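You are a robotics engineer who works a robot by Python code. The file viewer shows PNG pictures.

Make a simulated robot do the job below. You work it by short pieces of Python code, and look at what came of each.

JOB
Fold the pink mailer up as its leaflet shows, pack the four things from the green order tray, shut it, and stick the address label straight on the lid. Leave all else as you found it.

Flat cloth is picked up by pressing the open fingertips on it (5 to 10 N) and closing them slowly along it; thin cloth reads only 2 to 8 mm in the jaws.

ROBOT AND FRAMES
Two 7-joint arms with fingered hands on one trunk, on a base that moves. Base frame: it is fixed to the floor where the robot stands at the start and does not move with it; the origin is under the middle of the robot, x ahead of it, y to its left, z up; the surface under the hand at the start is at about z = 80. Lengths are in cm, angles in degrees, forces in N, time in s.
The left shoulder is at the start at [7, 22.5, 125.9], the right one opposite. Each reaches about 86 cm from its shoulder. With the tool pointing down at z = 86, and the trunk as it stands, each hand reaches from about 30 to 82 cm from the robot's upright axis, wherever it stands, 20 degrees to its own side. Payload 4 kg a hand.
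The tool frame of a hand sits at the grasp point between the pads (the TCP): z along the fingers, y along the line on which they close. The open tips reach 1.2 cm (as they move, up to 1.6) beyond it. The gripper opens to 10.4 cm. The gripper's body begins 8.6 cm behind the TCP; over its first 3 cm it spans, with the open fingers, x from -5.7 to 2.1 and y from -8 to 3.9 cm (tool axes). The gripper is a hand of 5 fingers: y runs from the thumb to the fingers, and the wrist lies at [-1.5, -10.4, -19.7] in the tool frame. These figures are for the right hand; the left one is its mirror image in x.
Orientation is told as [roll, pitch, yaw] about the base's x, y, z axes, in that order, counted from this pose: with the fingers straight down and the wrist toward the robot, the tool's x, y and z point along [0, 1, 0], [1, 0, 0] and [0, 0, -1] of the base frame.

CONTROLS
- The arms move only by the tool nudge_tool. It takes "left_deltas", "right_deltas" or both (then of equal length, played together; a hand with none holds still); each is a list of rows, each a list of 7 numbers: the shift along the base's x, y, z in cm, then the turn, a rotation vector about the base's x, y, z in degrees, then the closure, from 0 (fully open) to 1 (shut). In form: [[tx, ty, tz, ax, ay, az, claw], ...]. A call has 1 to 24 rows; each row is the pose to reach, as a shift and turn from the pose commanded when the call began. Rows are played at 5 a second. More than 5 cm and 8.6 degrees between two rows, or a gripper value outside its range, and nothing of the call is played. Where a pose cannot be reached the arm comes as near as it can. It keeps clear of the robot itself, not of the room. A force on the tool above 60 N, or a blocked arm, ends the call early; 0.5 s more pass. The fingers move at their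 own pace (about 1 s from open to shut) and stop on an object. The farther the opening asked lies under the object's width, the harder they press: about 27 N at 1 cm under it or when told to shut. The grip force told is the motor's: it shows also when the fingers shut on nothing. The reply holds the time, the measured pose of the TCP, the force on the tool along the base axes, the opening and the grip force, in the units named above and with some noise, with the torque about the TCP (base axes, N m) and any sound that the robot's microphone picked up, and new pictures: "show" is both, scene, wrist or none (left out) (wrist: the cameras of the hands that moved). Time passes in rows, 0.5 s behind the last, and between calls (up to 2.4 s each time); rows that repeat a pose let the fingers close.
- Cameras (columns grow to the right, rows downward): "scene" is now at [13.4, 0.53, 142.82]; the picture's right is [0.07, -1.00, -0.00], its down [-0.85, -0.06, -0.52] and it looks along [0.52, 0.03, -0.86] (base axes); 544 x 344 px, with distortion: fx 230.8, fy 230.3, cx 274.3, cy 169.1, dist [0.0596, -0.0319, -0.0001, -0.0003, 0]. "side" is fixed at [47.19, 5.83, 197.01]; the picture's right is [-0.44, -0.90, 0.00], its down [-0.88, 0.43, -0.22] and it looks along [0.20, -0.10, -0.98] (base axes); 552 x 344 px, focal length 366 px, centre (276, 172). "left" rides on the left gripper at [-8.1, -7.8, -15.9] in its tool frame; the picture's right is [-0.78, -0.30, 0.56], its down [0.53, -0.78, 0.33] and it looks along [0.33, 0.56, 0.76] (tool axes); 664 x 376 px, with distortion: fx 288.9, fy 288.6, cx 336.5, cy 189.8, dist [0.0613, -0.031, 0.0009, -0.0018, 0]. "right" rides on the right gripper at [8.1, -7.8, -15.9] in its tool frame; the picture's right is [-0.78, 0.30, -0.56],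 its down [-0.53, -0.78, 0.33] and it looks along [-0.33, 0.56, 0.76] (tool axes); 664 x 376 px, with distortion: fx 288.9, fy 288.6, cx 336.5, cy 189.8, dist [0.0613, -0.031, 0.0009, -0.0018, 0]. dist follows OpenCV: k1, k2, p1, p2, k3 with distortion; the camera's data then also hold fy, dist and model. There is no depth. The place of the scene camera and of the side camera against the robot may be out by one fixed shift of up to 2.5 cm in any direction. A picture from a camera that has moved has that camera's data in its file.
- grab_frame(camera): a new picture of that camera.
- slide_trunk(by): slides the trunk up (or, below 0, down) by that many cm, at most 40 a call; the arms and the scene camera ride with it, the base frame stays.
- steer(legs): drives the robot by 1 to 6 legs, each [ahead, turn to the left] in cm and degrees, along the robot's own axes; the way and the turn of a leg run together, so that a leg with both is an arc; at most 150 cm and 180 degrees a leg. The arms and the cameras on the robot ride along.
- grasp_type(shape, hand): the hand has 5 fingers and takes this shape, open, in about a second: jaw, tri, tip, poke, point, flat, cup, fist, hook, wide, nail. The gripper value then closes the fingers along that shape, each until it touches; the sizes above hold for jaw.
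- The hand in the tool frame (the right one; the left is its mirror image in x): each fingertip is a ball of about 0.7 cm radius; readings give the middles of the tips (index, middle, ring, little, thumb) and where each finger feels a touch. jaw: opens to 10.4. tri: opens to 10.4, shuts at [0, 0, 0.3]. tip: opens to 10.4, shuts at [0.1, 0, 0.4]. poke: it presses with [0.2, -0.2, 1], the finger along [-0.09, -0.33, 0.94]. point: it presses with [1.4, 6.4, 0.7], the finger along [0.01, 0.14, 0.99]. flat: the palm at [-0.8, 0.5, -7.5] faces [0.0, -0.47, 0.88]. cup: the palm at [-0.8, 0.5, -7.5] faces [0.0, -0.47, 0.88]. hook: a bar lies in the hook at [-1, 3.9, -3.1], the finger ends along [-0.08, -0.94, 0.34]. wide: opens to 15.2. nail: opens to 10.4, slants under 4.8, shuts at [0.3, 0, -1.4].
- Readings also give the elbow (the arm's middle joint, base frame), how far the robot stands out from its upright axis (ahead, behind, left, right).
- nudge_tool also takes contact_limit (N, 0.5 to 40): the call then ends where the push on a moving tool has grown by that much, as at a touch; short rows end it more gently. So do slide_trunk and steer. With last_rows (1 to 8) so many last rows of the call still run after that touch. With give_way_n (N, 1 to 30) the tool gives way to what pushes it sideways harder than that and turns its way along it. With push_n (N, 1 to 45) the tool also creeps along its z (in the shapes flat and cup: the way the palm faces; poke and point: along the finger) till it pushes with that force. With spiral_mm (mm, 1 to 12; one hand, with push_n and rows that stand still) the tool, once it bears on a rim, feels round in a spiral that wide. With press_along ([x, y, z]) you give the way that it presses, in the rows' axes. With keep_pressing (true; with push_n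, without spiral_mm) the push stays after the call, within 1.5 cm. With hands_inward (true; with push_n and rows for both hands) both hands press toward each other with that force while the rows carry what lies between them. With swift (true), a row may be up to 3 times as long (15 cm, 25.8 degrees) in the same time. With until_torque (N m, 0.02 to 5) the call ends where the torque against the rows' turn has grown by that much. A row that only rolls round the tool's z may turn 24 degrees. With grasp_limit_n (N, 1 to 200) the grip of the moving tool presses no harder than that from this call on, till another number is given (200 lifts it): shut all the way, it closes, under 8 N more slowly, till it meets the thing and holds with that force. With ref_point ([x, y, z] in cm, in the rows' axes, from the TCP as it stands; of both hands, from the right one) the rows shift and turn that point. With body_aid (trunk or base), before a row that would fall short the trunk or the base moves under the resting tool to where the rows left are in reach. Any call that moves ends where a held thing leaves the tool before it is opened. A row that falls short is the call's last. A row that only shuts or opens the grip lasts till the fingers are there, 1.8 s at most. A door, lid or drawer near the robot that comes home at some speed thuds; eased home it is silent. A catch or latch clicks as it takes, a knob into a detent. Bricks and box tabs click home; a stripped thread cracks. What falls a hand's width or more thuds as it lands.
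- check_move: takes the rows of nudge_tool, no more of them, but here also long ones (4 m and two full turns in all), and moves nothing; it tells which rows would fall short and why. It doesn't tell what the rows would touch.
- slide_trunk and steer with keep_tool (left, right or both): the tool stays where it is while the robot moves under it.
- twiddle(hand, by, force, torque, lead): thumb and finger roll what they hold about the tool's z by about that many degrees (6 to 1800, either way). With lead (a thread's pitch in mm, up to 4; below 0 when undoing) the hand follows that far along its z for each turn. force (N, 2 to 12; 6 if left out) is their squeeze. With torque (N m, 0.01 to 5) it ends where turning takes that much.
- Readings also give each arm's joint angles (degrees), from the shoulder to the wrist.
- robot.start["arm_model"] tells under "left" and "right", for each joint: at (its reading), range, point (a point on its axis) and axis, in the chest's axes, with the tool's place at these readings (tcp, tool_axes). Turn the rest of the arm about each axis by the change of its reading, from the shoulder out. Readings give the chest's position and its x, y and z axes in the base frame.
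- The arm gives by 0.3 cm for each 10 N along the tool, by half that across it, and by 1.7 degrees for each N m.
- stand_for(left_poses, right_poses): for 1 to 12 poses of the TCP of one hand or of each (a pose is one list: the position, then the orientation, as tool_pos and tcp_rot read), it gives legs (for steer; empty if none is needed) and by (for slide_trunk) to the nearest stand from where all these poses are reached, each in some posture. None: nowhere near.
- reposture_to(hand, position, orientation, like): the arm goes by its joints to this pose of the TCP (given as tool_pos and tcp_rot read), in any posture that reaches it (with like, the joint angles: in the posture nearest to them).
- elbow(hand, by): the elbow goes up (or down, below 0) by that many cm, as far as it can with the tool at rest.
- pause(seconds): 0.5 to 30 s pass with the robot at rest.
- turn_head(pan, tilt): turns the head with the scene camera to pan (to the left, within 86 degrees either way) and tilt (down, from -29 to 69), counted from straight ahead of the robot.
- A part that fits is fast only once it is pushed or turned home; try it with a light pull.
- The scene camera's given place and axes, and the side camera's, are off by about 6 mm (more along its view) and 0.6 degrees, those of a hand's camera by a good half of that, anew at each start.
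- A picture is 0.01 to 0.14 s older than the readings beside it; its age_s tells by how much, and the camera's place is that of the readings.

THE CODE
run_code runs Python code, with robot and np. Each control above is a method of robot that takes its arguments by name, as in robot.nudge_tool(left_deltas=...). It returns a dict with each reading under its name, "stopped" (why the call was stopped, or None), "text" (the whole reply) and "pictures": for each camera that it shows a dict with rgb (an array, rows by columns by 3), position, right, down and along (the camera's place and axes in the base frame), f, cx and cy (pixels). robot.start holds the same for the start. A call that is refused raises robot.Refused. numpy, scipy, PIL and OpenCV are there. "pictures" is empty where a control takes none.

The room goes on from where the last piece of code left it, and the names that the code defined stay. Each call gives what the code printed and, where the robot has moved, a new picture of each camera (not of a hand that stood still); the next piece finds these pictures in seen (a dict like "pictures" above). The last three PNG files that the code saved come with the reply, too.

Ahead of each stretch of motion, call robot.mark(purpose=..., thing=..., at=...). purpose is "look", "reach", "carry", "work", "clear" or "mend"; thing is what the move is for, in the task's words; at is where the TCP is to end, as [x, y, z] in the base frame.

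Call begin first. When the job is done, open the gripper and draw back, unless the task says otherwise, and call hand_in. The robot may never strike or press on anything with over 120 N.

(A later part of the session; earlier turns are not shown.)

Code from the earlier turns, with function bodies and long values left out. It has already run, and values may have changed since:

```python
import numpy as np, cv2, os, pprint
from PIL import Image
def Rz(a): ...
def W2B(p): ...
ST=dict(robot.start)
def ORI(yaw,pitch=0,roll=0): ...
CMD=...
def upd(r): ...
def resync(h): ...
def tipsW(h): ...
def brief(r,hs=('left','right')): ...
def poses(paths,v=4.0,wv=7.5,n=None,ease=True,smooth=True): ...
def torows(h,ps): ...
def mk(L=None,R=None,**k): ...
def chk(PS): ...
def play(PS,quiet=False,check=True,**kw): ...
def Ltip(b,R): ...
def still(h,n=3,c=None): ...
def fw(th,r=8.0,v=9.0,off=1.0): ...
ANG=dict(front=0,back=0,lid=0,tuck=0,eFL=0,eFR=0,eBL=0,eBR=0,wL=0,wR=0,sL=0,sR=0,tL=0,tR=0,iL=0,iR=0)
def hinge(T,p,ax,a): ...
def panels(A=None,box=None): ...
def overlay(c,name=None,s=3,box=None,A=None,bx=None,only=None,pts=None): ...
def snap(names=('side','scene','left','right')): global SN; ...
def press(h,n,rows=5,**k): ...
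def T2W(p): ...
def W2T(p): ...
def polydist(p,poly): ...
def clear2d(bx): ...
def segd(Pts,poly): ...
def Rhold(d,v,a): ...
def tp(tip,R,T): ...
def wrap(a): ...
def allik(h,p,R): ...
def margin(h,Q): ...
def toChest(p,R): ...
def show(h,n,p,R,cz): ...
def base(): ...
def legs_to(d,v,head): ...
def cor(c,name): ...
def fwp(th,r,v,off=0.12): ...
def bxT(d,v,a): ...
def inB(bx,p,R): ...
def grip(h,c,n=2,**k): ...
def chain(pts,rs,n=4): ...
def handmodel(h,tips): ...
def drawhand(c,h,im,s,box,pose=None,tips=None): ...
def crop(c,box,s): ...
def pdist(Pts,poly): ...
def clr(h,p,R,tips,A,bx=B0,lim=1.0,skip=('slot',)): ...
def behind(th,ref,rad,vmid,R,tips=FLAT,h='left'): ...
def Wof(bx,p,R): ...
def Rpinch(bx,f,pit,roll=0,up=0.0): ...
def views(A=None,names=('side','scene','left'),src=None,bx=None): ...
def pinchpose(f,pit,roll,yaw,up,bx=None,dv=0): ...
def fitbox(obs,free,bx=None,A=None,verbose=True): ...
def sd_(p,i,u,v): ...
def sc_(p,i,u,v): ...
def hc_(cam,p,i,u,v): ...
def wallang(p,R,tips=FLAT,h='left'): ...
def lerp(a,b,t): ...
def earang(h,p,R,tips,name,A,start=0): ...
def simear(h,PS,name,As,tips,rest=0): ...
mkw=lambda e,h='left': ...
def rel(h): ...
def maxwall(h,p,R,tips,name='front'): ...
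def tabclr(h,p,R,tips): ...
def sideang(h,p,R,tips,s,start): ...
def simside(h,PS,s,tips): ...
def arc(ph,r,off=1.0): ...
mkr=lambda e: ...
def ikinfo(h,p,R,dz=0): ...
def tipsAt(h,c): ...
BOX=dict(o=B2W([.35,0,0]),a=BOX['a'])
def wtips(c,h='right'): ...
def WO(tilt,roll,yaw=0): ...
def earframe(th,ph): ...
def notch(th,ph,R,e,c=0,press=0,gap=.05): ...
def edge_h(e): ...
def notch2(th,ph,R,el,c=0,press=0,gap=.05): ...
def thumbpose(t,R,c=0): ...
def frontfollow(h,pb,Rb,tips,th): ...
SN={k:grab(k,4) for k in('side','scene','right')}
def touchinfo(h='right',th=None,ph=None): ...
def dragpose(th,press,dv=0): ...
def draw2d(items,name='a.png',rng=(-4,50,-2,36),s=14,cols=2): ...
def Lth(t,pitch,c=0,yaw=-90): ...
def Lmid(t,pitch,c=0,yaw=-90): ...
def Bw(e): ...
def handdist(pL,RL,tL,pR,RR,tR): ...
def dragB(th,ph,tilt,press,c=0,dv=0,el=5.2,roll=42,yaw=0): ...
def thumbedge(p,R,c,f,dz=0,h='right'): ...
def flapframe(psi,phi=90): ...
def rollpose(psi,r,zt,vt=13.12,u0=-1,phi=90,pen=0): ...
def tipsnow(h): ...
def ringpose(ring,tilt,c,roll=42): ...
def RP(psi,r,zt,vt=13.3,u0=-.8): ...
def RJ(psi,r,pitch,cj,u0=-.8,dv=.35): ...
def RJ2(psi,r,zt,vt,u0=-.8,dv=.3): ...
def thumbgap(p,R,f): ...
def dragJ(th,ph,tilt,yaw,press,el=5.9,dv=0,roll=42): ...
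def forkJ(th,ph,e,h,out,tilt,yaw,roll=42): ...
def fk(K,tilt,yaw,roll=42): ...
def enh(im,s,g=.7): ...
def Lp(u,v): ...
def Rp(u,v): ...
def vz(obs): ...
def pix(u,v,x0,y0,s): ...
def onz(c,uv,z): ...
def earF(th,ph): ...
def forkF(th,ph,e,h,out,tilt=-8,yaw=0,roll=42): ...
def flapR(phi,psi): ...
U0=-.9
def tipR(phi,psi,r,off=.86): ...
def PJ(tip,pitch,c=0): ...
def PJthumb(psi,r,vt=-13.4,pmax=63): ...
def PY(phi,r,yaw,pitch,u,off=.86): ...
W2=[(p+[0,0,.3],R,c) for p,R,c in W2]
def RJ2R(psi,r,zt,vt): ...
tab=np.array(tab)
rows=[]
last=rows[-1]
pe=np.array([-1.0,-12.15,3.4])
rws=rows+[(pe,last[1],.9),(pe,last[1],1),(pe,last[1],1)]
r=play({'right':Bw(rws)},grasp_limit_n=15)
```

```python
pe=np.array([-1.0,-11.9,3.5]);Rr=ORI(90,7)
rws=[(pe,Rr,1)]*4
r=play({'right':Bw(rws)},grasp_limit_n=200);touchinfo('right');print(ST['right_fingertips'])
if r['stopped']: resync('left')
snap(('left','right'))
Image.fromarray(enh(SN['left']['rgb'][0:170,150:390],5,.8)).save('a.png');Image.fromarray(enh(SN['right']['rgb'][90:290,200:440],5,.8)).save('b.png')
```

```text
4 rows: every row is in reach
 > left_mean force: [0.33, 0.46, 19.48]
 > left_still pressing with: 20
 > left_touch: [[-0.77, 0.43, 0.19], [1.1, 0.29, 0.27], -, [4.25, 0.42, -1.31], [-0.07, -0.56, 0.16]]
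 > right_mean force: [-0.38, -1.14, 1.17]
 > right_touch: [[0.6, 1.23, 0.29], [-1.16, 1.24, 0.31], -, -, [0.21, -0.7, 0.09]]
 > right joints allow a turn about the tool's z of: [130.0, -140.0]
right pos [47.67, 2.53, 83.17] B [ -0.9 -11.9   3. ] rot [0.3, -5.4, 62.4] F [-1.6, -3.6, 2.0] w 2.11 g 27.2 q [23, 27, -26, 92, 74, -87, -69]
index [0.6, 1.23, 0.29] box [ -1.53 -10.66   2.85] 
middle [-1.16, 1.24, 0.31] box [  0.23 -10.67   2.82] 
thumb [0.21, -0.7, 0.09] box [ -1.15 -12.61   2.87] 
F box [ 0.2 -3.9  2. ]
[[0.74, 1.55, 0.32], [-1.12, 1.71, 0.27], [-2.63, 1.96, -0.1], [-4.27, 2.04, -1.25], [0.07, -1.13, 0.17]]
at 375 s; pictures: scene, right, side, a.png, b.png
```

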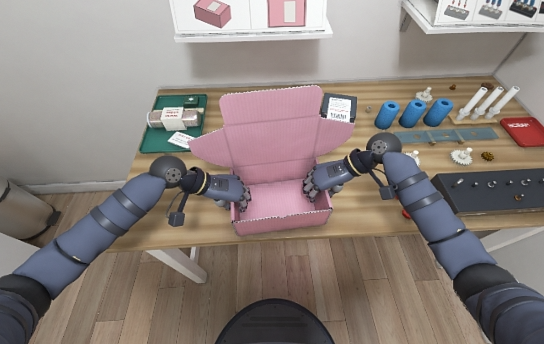

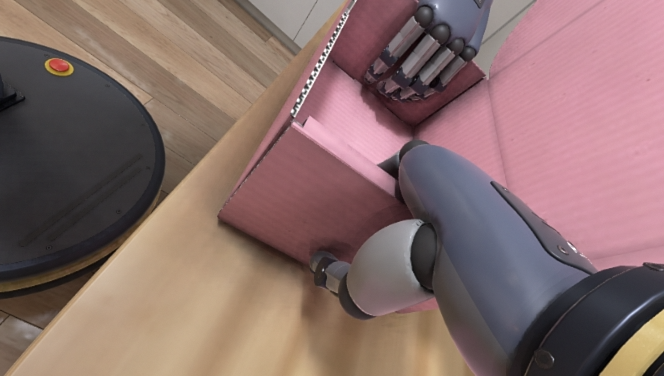

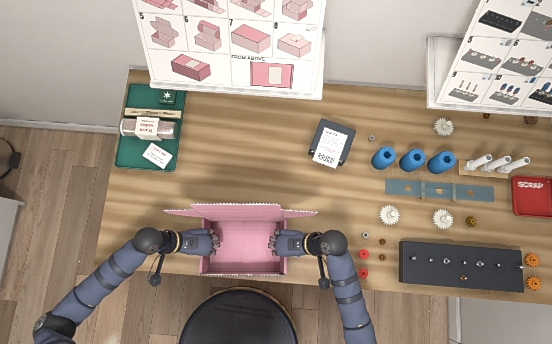

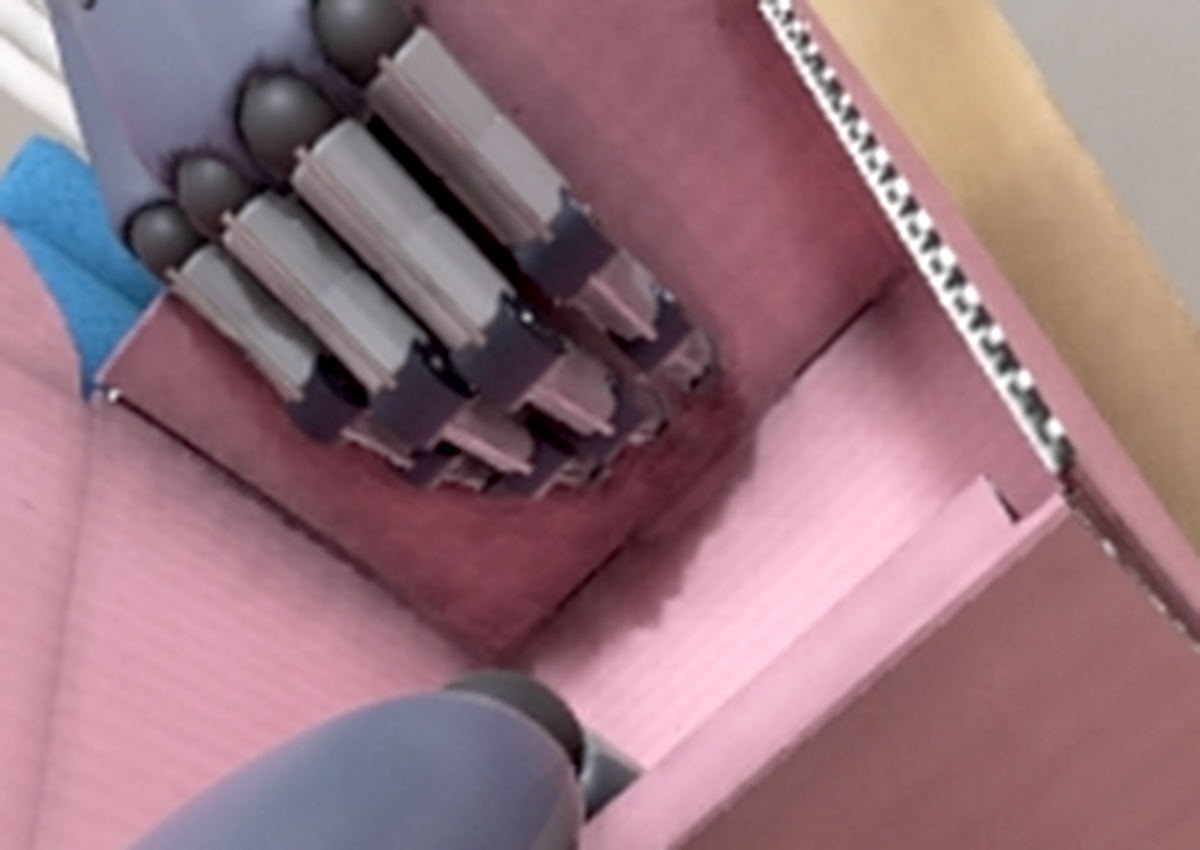

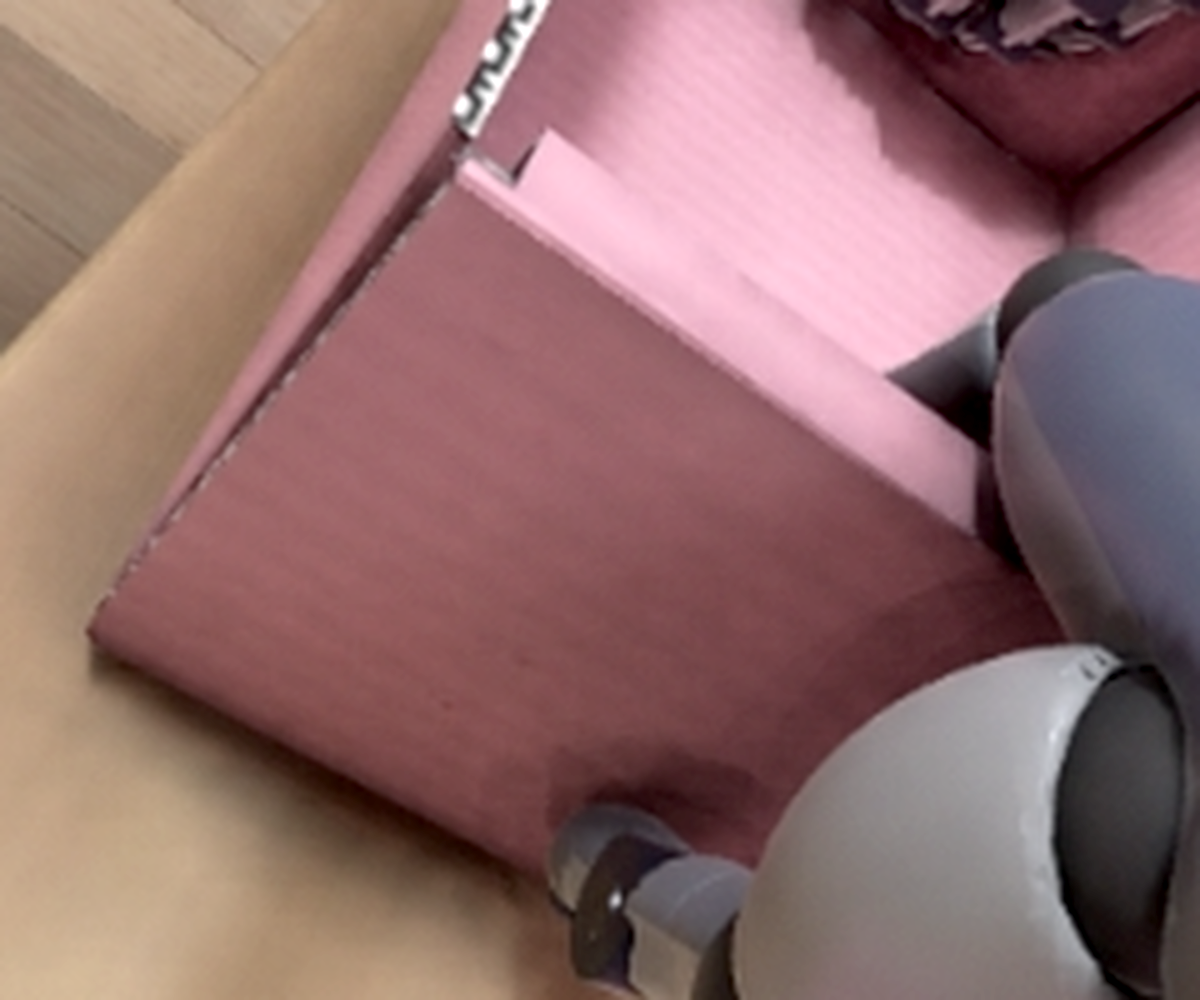

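```python
rws=[(np.array([-1.0,v,3.5]),Rr,c) for v,c in [(-11.75,.74),(-11.75,.74),(-11.85,.78),(-12,.82),(-12.15,.86),(-12.2,.9),(-12.2,1),(-12.2,1)]]
r=play({'right':Bw(rws)},grasp_limit_n=200);touchinfo('right');print(ST['right_fingertips'])
if r['stopped']: resync('left')
snap(('left','right'))
Image.fromarray(enh(SN['left']['rgb'][0:170,150:390],5,.8)).save('a.png');Image.fromarray(enh(SN['right']['rgb'][90:290,200:440],5,.8)).save('b.png')
```

```text
8 rows: every row is in reach
 > left_mean force: [0.05, -1.14, 19.24]
 > left_still pressing with: 20
 > left_touch: [[-0.8, 0.4, 0.11], [1.04, 0.3, 0.2], -, [4.36, 0.3, -1.24], [-0.07, -0.66, 0.23]]
 > right_mean force: [-0.98, 0.89, 0.13]
 > right_touch: [[0.45, 0.72, 0.17], [-1.08, 0.64, 0.22], [-2.68, 0.7, 0.04], -, [0.07, -0.64, 0.26]]
 > right joints allow a turn about the tool's z of: [130.0, -140.0]
right pos [47.7, 2.39, 83.15] B [ -0.8 -12.    3. ] rot [0.4, -4.9, 62.8] F [-1.6, 0.3, -0.1] w 1.44 g 26.8 q [24, 27, -27, 92, 74, -87, -69]
index [0.45, 0.72, 0.17] box [ -1.3 -11.3   2.9] 
middle [-1.08, 0.64, 0.22] box [  0.23 -11.38   2.83] 
ring [-2.68, 0.7, 0.04] box [  1.83 -11.34   3.  ] 
thumb [0.07, -0.64, 0.26] box [ -0.92 -12.65   2.69] 
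F box [-1.6 -0.5 -0.1]
[[0.47, 1.16, 0.22], [-1.08, 1.21, 0.18], [-2.74, 1.21, 0.0], [-4.34, 1.4, -1.23], [0.1, -1.1, 0.27]]
at 377 s; pictures: scene, right, side, a.png, b.png
```

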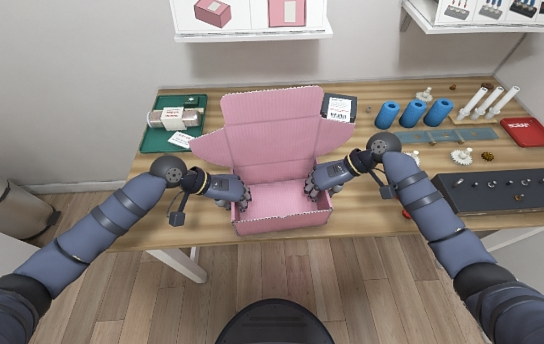

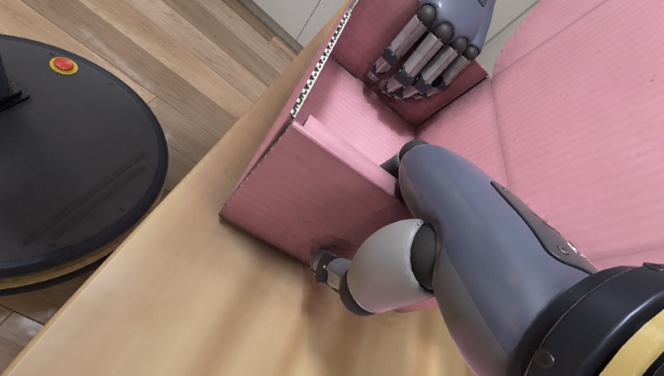

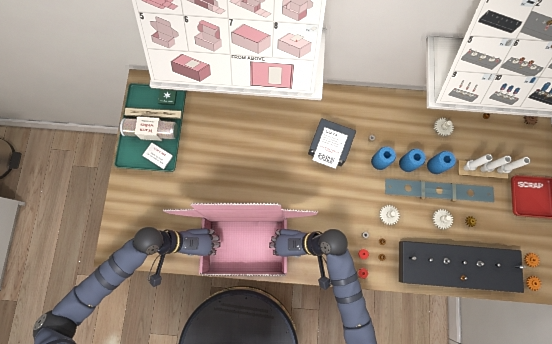

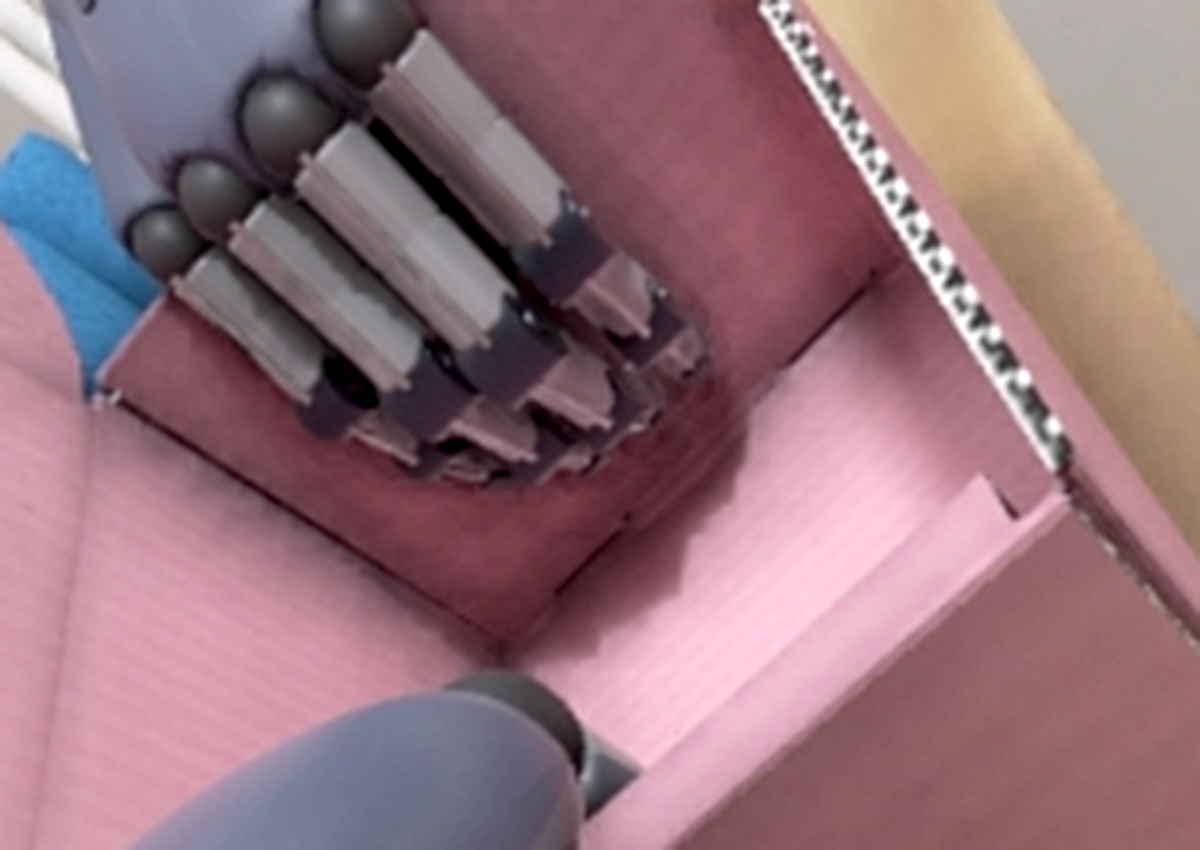

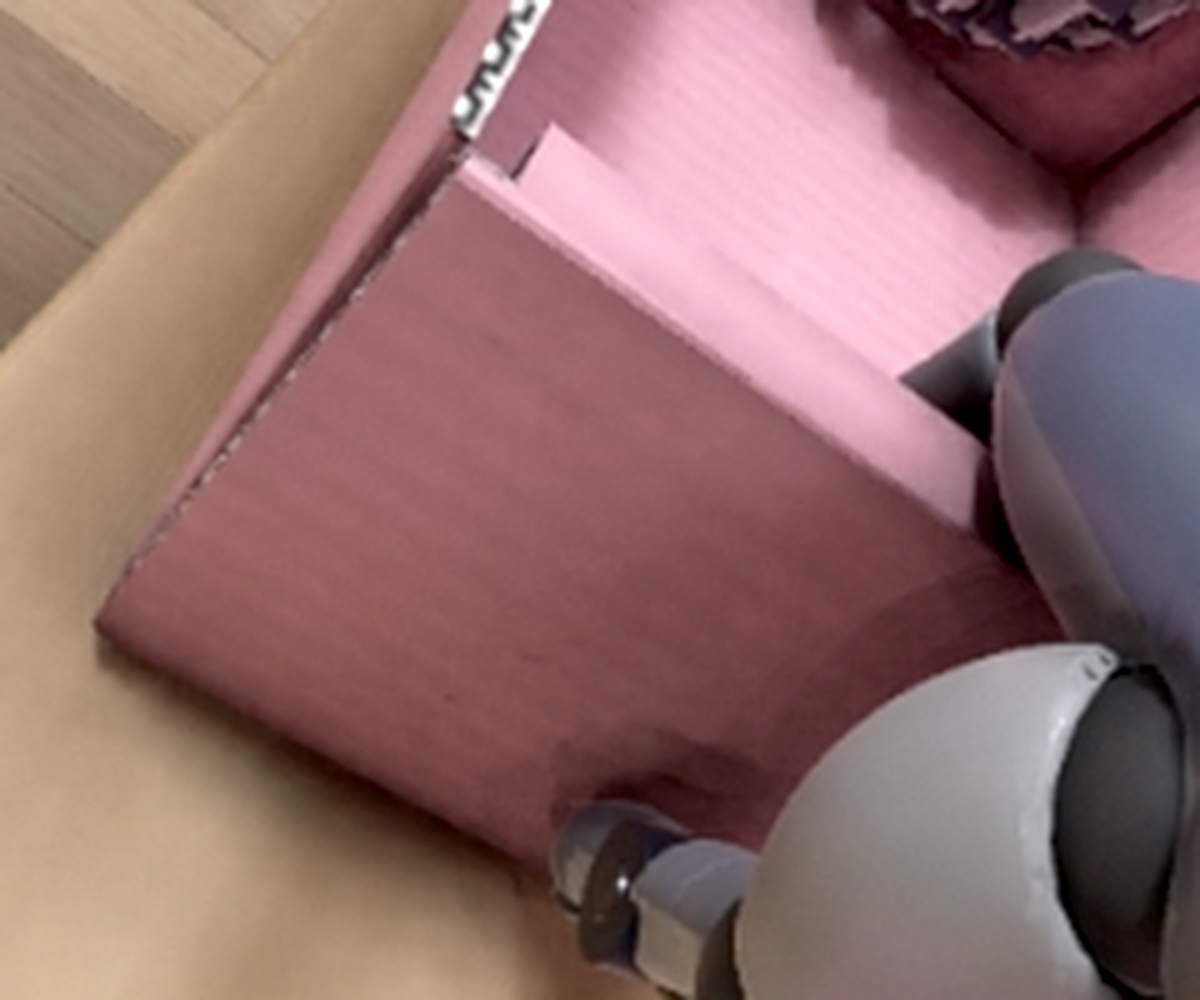

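```python
rws=[(np.array([-.9,v,3.4]),Rr,c) for v,c in [(-12.1,.8),(-12.1,.8),(-12.25,.84),(-12.4,.88),(-12.5,.92),(-12.6,1),(-12.6,1)]]
r=play({'right':Bw(rws)},grasp_limit_n=200);touchinfo('right');print(ST['right_fingertips'])
if r['stopped']: resync('left')
snap(('left','right'))
Image.fromarray(enh(SN['left']['rgb'][0:170,150:390],5,.8)).save('a.png');Image.fromarray(enh(SN['right']['rgb'][90:290,200:440],5,.8)).save('b.png')
```

```text
7 rows: every row is in reach
 > left_still pressing with: 20
 > left_touch: [[-0.8, 0.35, 0.18], [1.06, 0.35, 0.21], -, [4.36, 0.32, -1.3], [-0.13, -0.53, 0.18]]
 > right_touch: [[0.6, 0.5, 0.22], [-1.02, 0.59, 0.14], [-2.65, 0.62, 0.02], [-4.32, 0.69, -1.16], [0.04, -0.41, 0.16]]
 > right joints allow a turn about the tool's z of: [130.0, -130.0]
right pos [47.62, 2.06, 83.15] B [ -0.8 -12.4   3. ] rot [0.3, -5.1, 62.9] F [0.7, 2.1, 0.3] w 1.02 g 27.0 q [24, 27, -27, 91, 74, -87, -69]
index [0.6, 0.5, 0.22] box [ -1.37 -11.84   2.83] 
middle [-1.02, 0.59, 0.14] box [  0.25 -11.76   2.91] 
ring [-2.65, 0.62, 0.02] box [  1.88 -11.75   3.02] 
little [-4.32, 0.69, -1.16] box [  3.56 -11.78   4.19] 
thumb [0.04, -0.41, 0.16] box [ -0.81 -12.76   2.8 ] 
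F box [-0.3  2.2  0.3]
[[0.58, 1.01, 0.25], [-0.9, 1.06, 0.27], [-2.68, 1.14, 0.07], [-4.19, 1.25, -1.2], [0.15, -0.9, 0.21]]
at 378 s; pictures: scene, right, side, a.png, b.png
```

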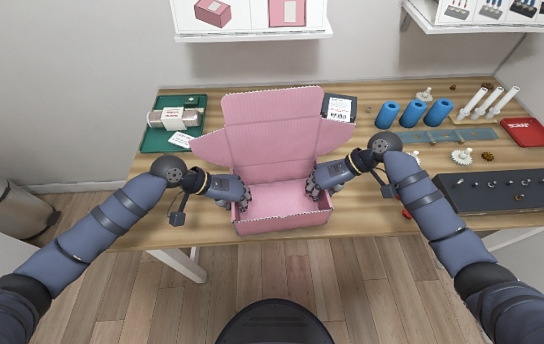

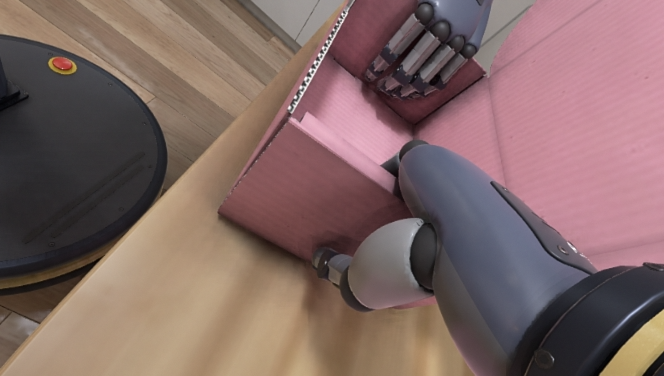

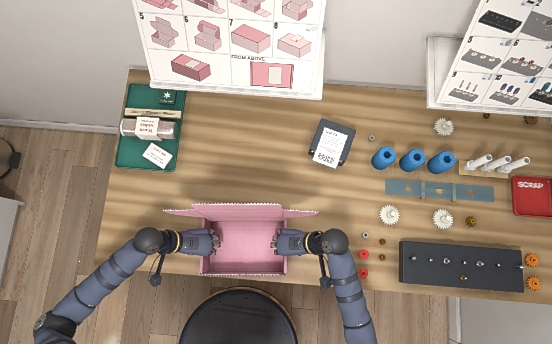

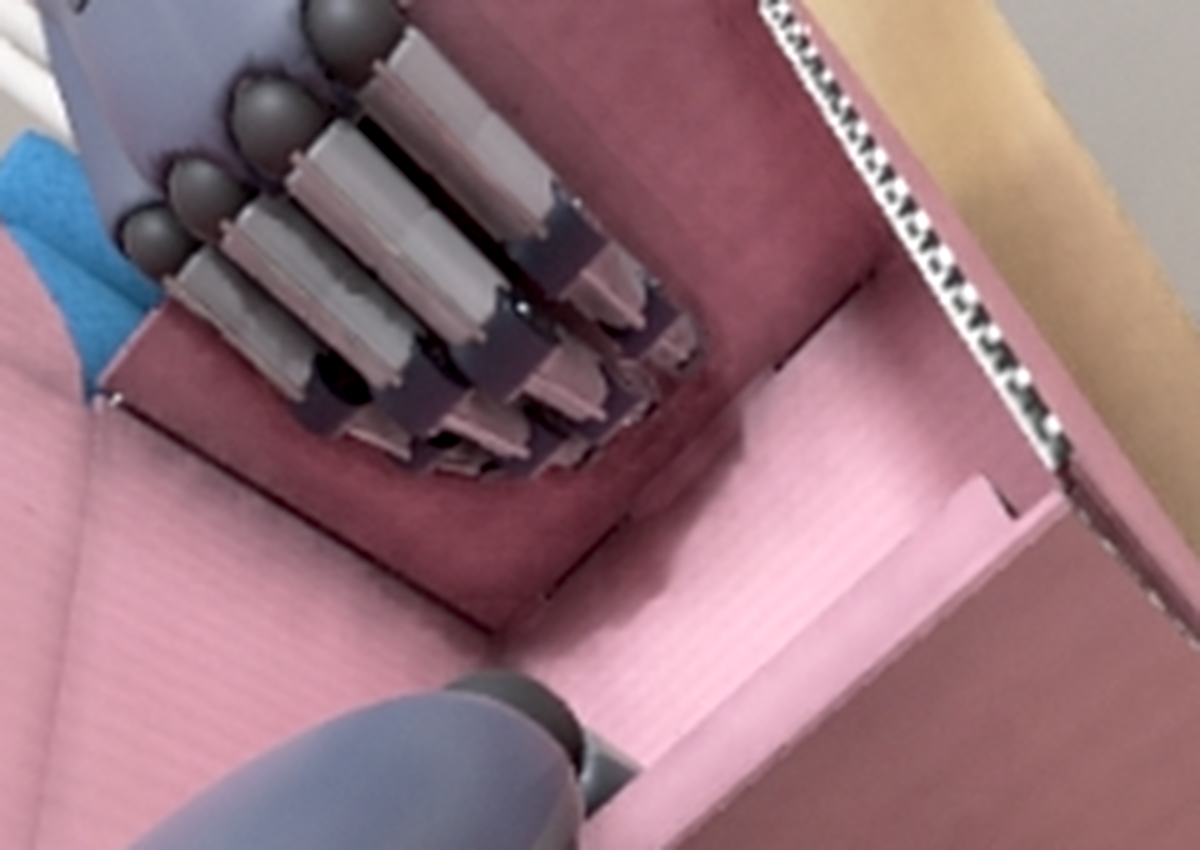

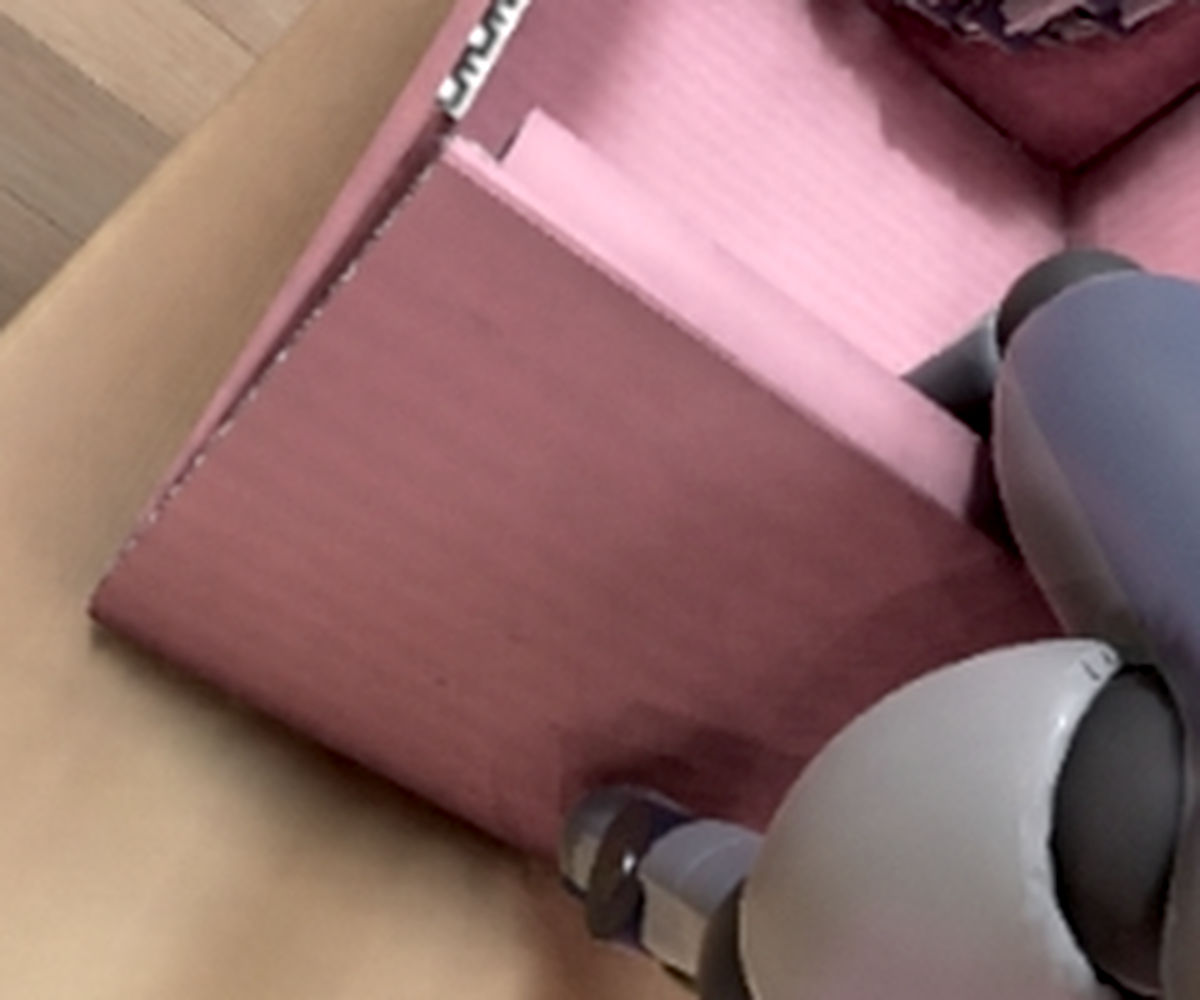

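```python
r=press('right',30,rows=10,grasp_limit_n=10);touchinfo('right');print(ST['right_fingertips'],ST['left_wrist_force'])
if r['stopped']: resync('left')
snap(('left','right'))
Image.fromarray(enh(SN['left']['rgb'][0:170,150:390],5,.8)).save('a.png');Image.fromarray(enh(SN['right']['rgb'][70:270,200:440],5,.8)).save('b.png')
```

```text
> left_mean force: [1.96, -5.15, 18.92]
 > left_still pressing with: 20
 > left_touch: [[-0.73, 0.38, 0.26], [1.05, 0.28, 0.21], -, [4.33, 0.31, -1.24], [-0.17, -0.66, 0.18]]
 > right_mean force: [-2.85, 1.01, 22.29]
 > right_still pressing with: 30
 > right_touch: [[0.57, 0.42, 0.24], [-1.02, 0.42, 0.17], [-2.8, 0.55, 0.05], [-4.32, 0.59, -1.2], [0.03, -0.55, 0.3]]
 > right joints allow a turn about the tool's z of: [120.0, -130.0]
 > heard: click, click
right pos [47.96, 2.13, 82.33] B [ -0.5 -12.1   2.2] rot [-1.1, -5.5, 62.6] F [-3.2, -0.1, 29.0] w 1.02 g 9.4 q [23, 27, -27, 90, 74, -85, -71]
index [0.57, 0.42, 0.24] box [ -1.06 -11.7    1.97] 
middle [-1.02, 0.42, 0.17] box [  0.53 -11.72   2.07] 
ring [-2.8, 0.55, 0.05] box [  2.31 -11.62   2.24] 
little [-4.32, 0.59, -1.2] box [  3.8  -11.71   3.51] 
thumb [0.03, -0.55, 0.3] box [ -0.53 -12.66   1.83] 
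F box [-2.8 -1.5 29. ]
[[0.69, 0.85, 0.23], [-1.01, 0.99, 0.26], [-2.83, 1.04, -0.05], [-4.23, 1.11, -1.23], [0.07, -1.09, 0.31]] [2.6, -5.7, 19.2]
at 381 s; pictures: scene, right, side, a.png, b.png
```

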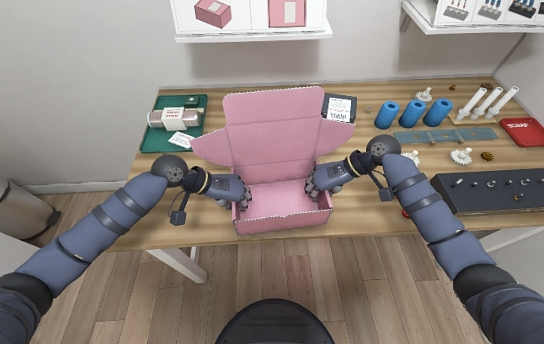

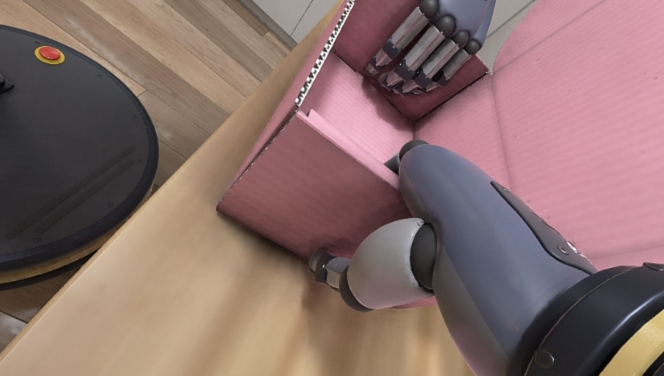

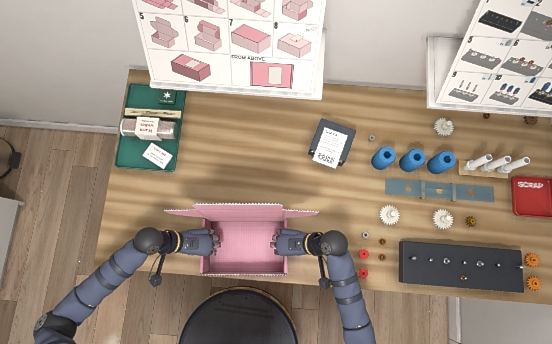

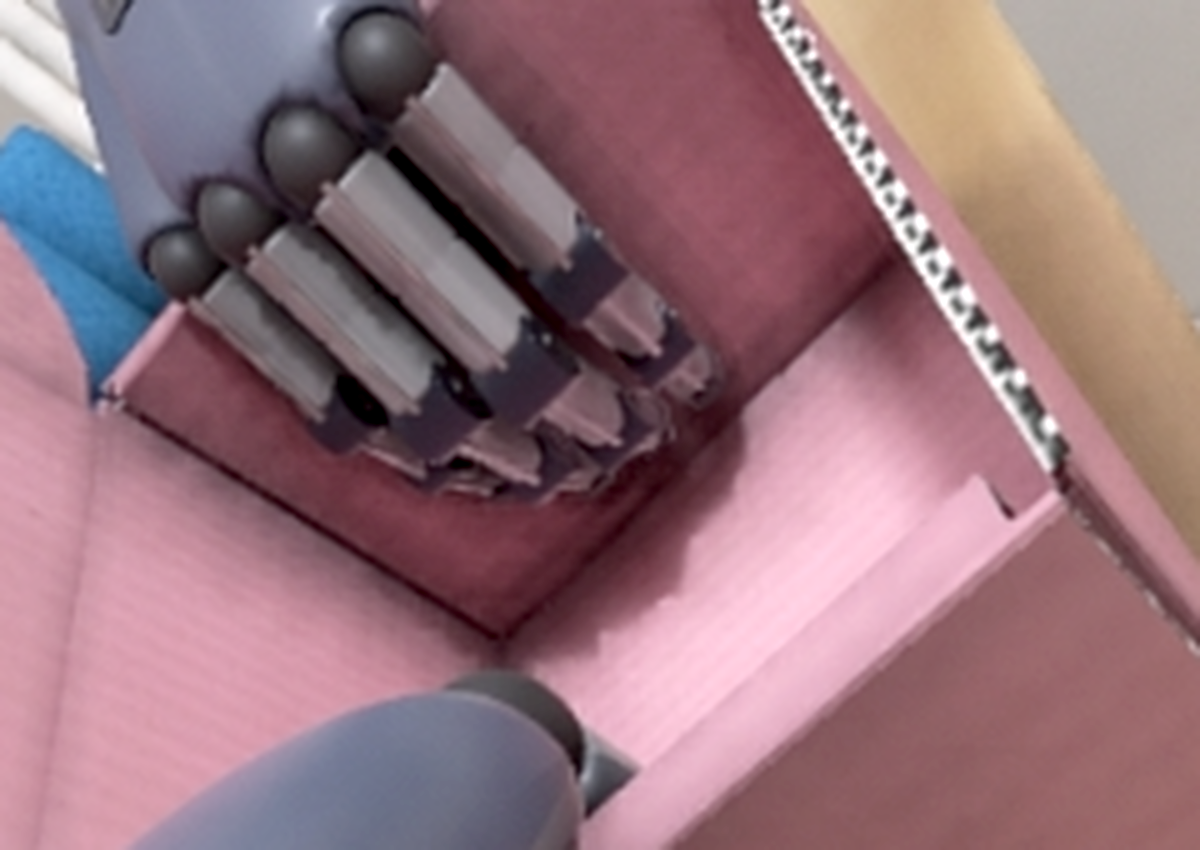

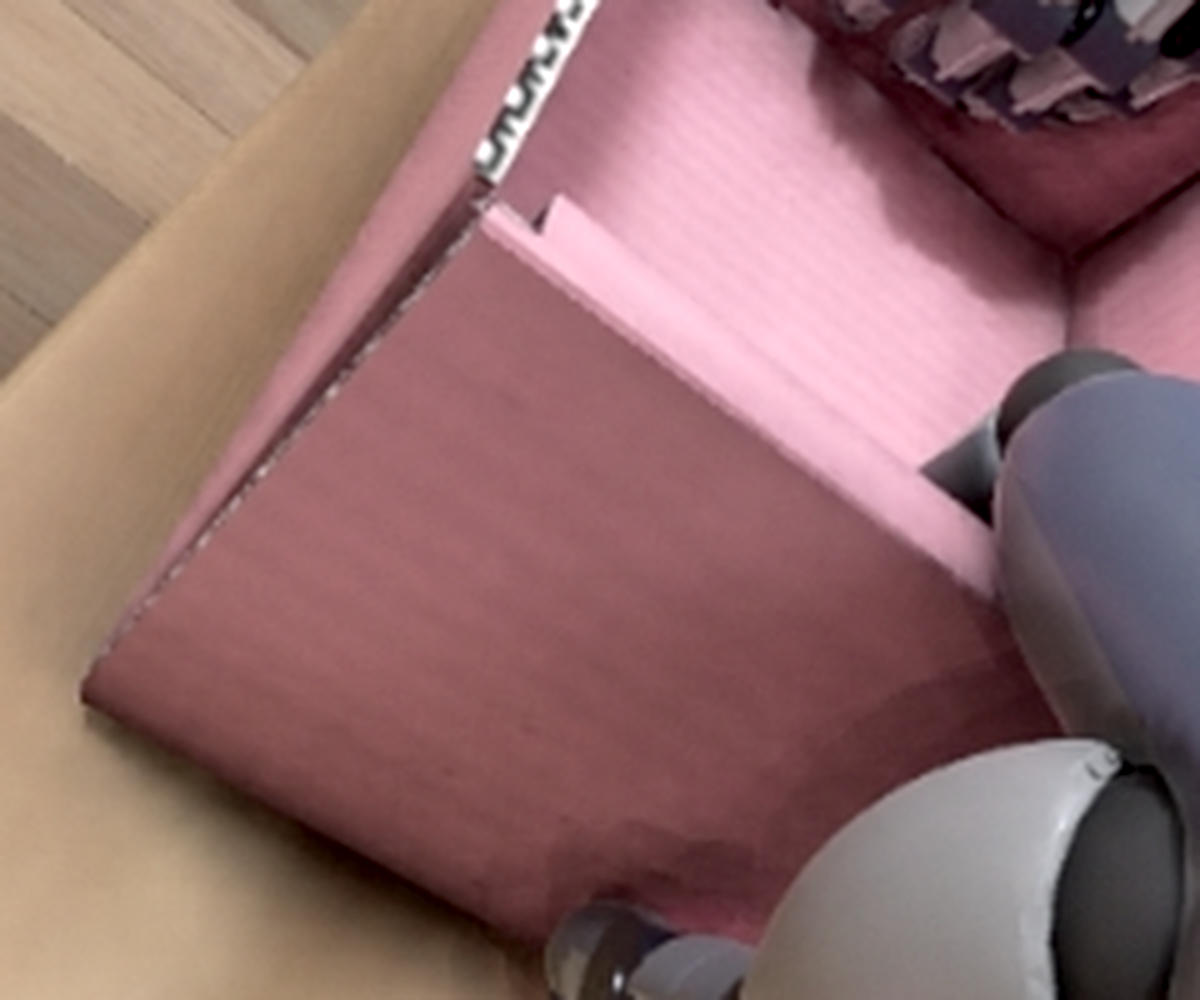

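```python
ANG.update(sR=90,tR=88,iR=92,eFR=90,eBR=90)
robot.mark(purpose='carry',thing='pink mailer',at=(np.array(ST['right_tool_pos'])+Rz(-33)@[13,0,0]).tolist())
r=upd(robot.nudge_tool(left_deltas=still('left',5),right_deltas=still('right',5),push_n=2));resync('left');resync('right');brief(r)
snap();views(names=('side','left','right'))
print(base(),W2T(np.r_[base()[0][:2],80]) if 1 else 0)
```

```text
> left_mean force: [-0.2, -6.91, 6.58]
 > left_touch: [[-0.73, 0.51, 0.21], [1.09, 0.38, 0.16], -, [4.29, 0.41, -1.38], [-0.1, -0.43, 0.11]]
 > right_mean force: [0.28, 3.75, 8.66]
 > right_touch: [[0.46, 0.51, 0.16], [-1.16, 0.44, 0.27], [-2.69, 0.46, -0.05], [-4.36, 0.74, -1.27], [0.08, -0.47, 0.21]]
 > left joints allow a turn about the tool's z of: [160.0, -130.0]
 > right joints allow a turn about the tool's z of: [130.0, -130.0]
left pos [58.45, 23.63, 82.53] B [-0.9 11.8  2.4] rot [0.8, -4.6, -118.5] F [-1.0, -7.2, 3.1] w 0.74 g 27.1 q [22, 38, -40, 104, 73, -66, -49]
right pos [47.81, 2.05, 82.53] B [ -0.6 -12.3   2.4] rot [0.1, -5.2, 62.7] F [1.2, 4.6, 3.8] w 0.94 g 10.7 q [24, 27, -27, 91, 74, -86, -70]
(array([17.04, 38.61]), -34.4) [-35.1  -42.48   0.  ]
at 382 s; pictures: scene, side, a.png, b.png, c.png
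```

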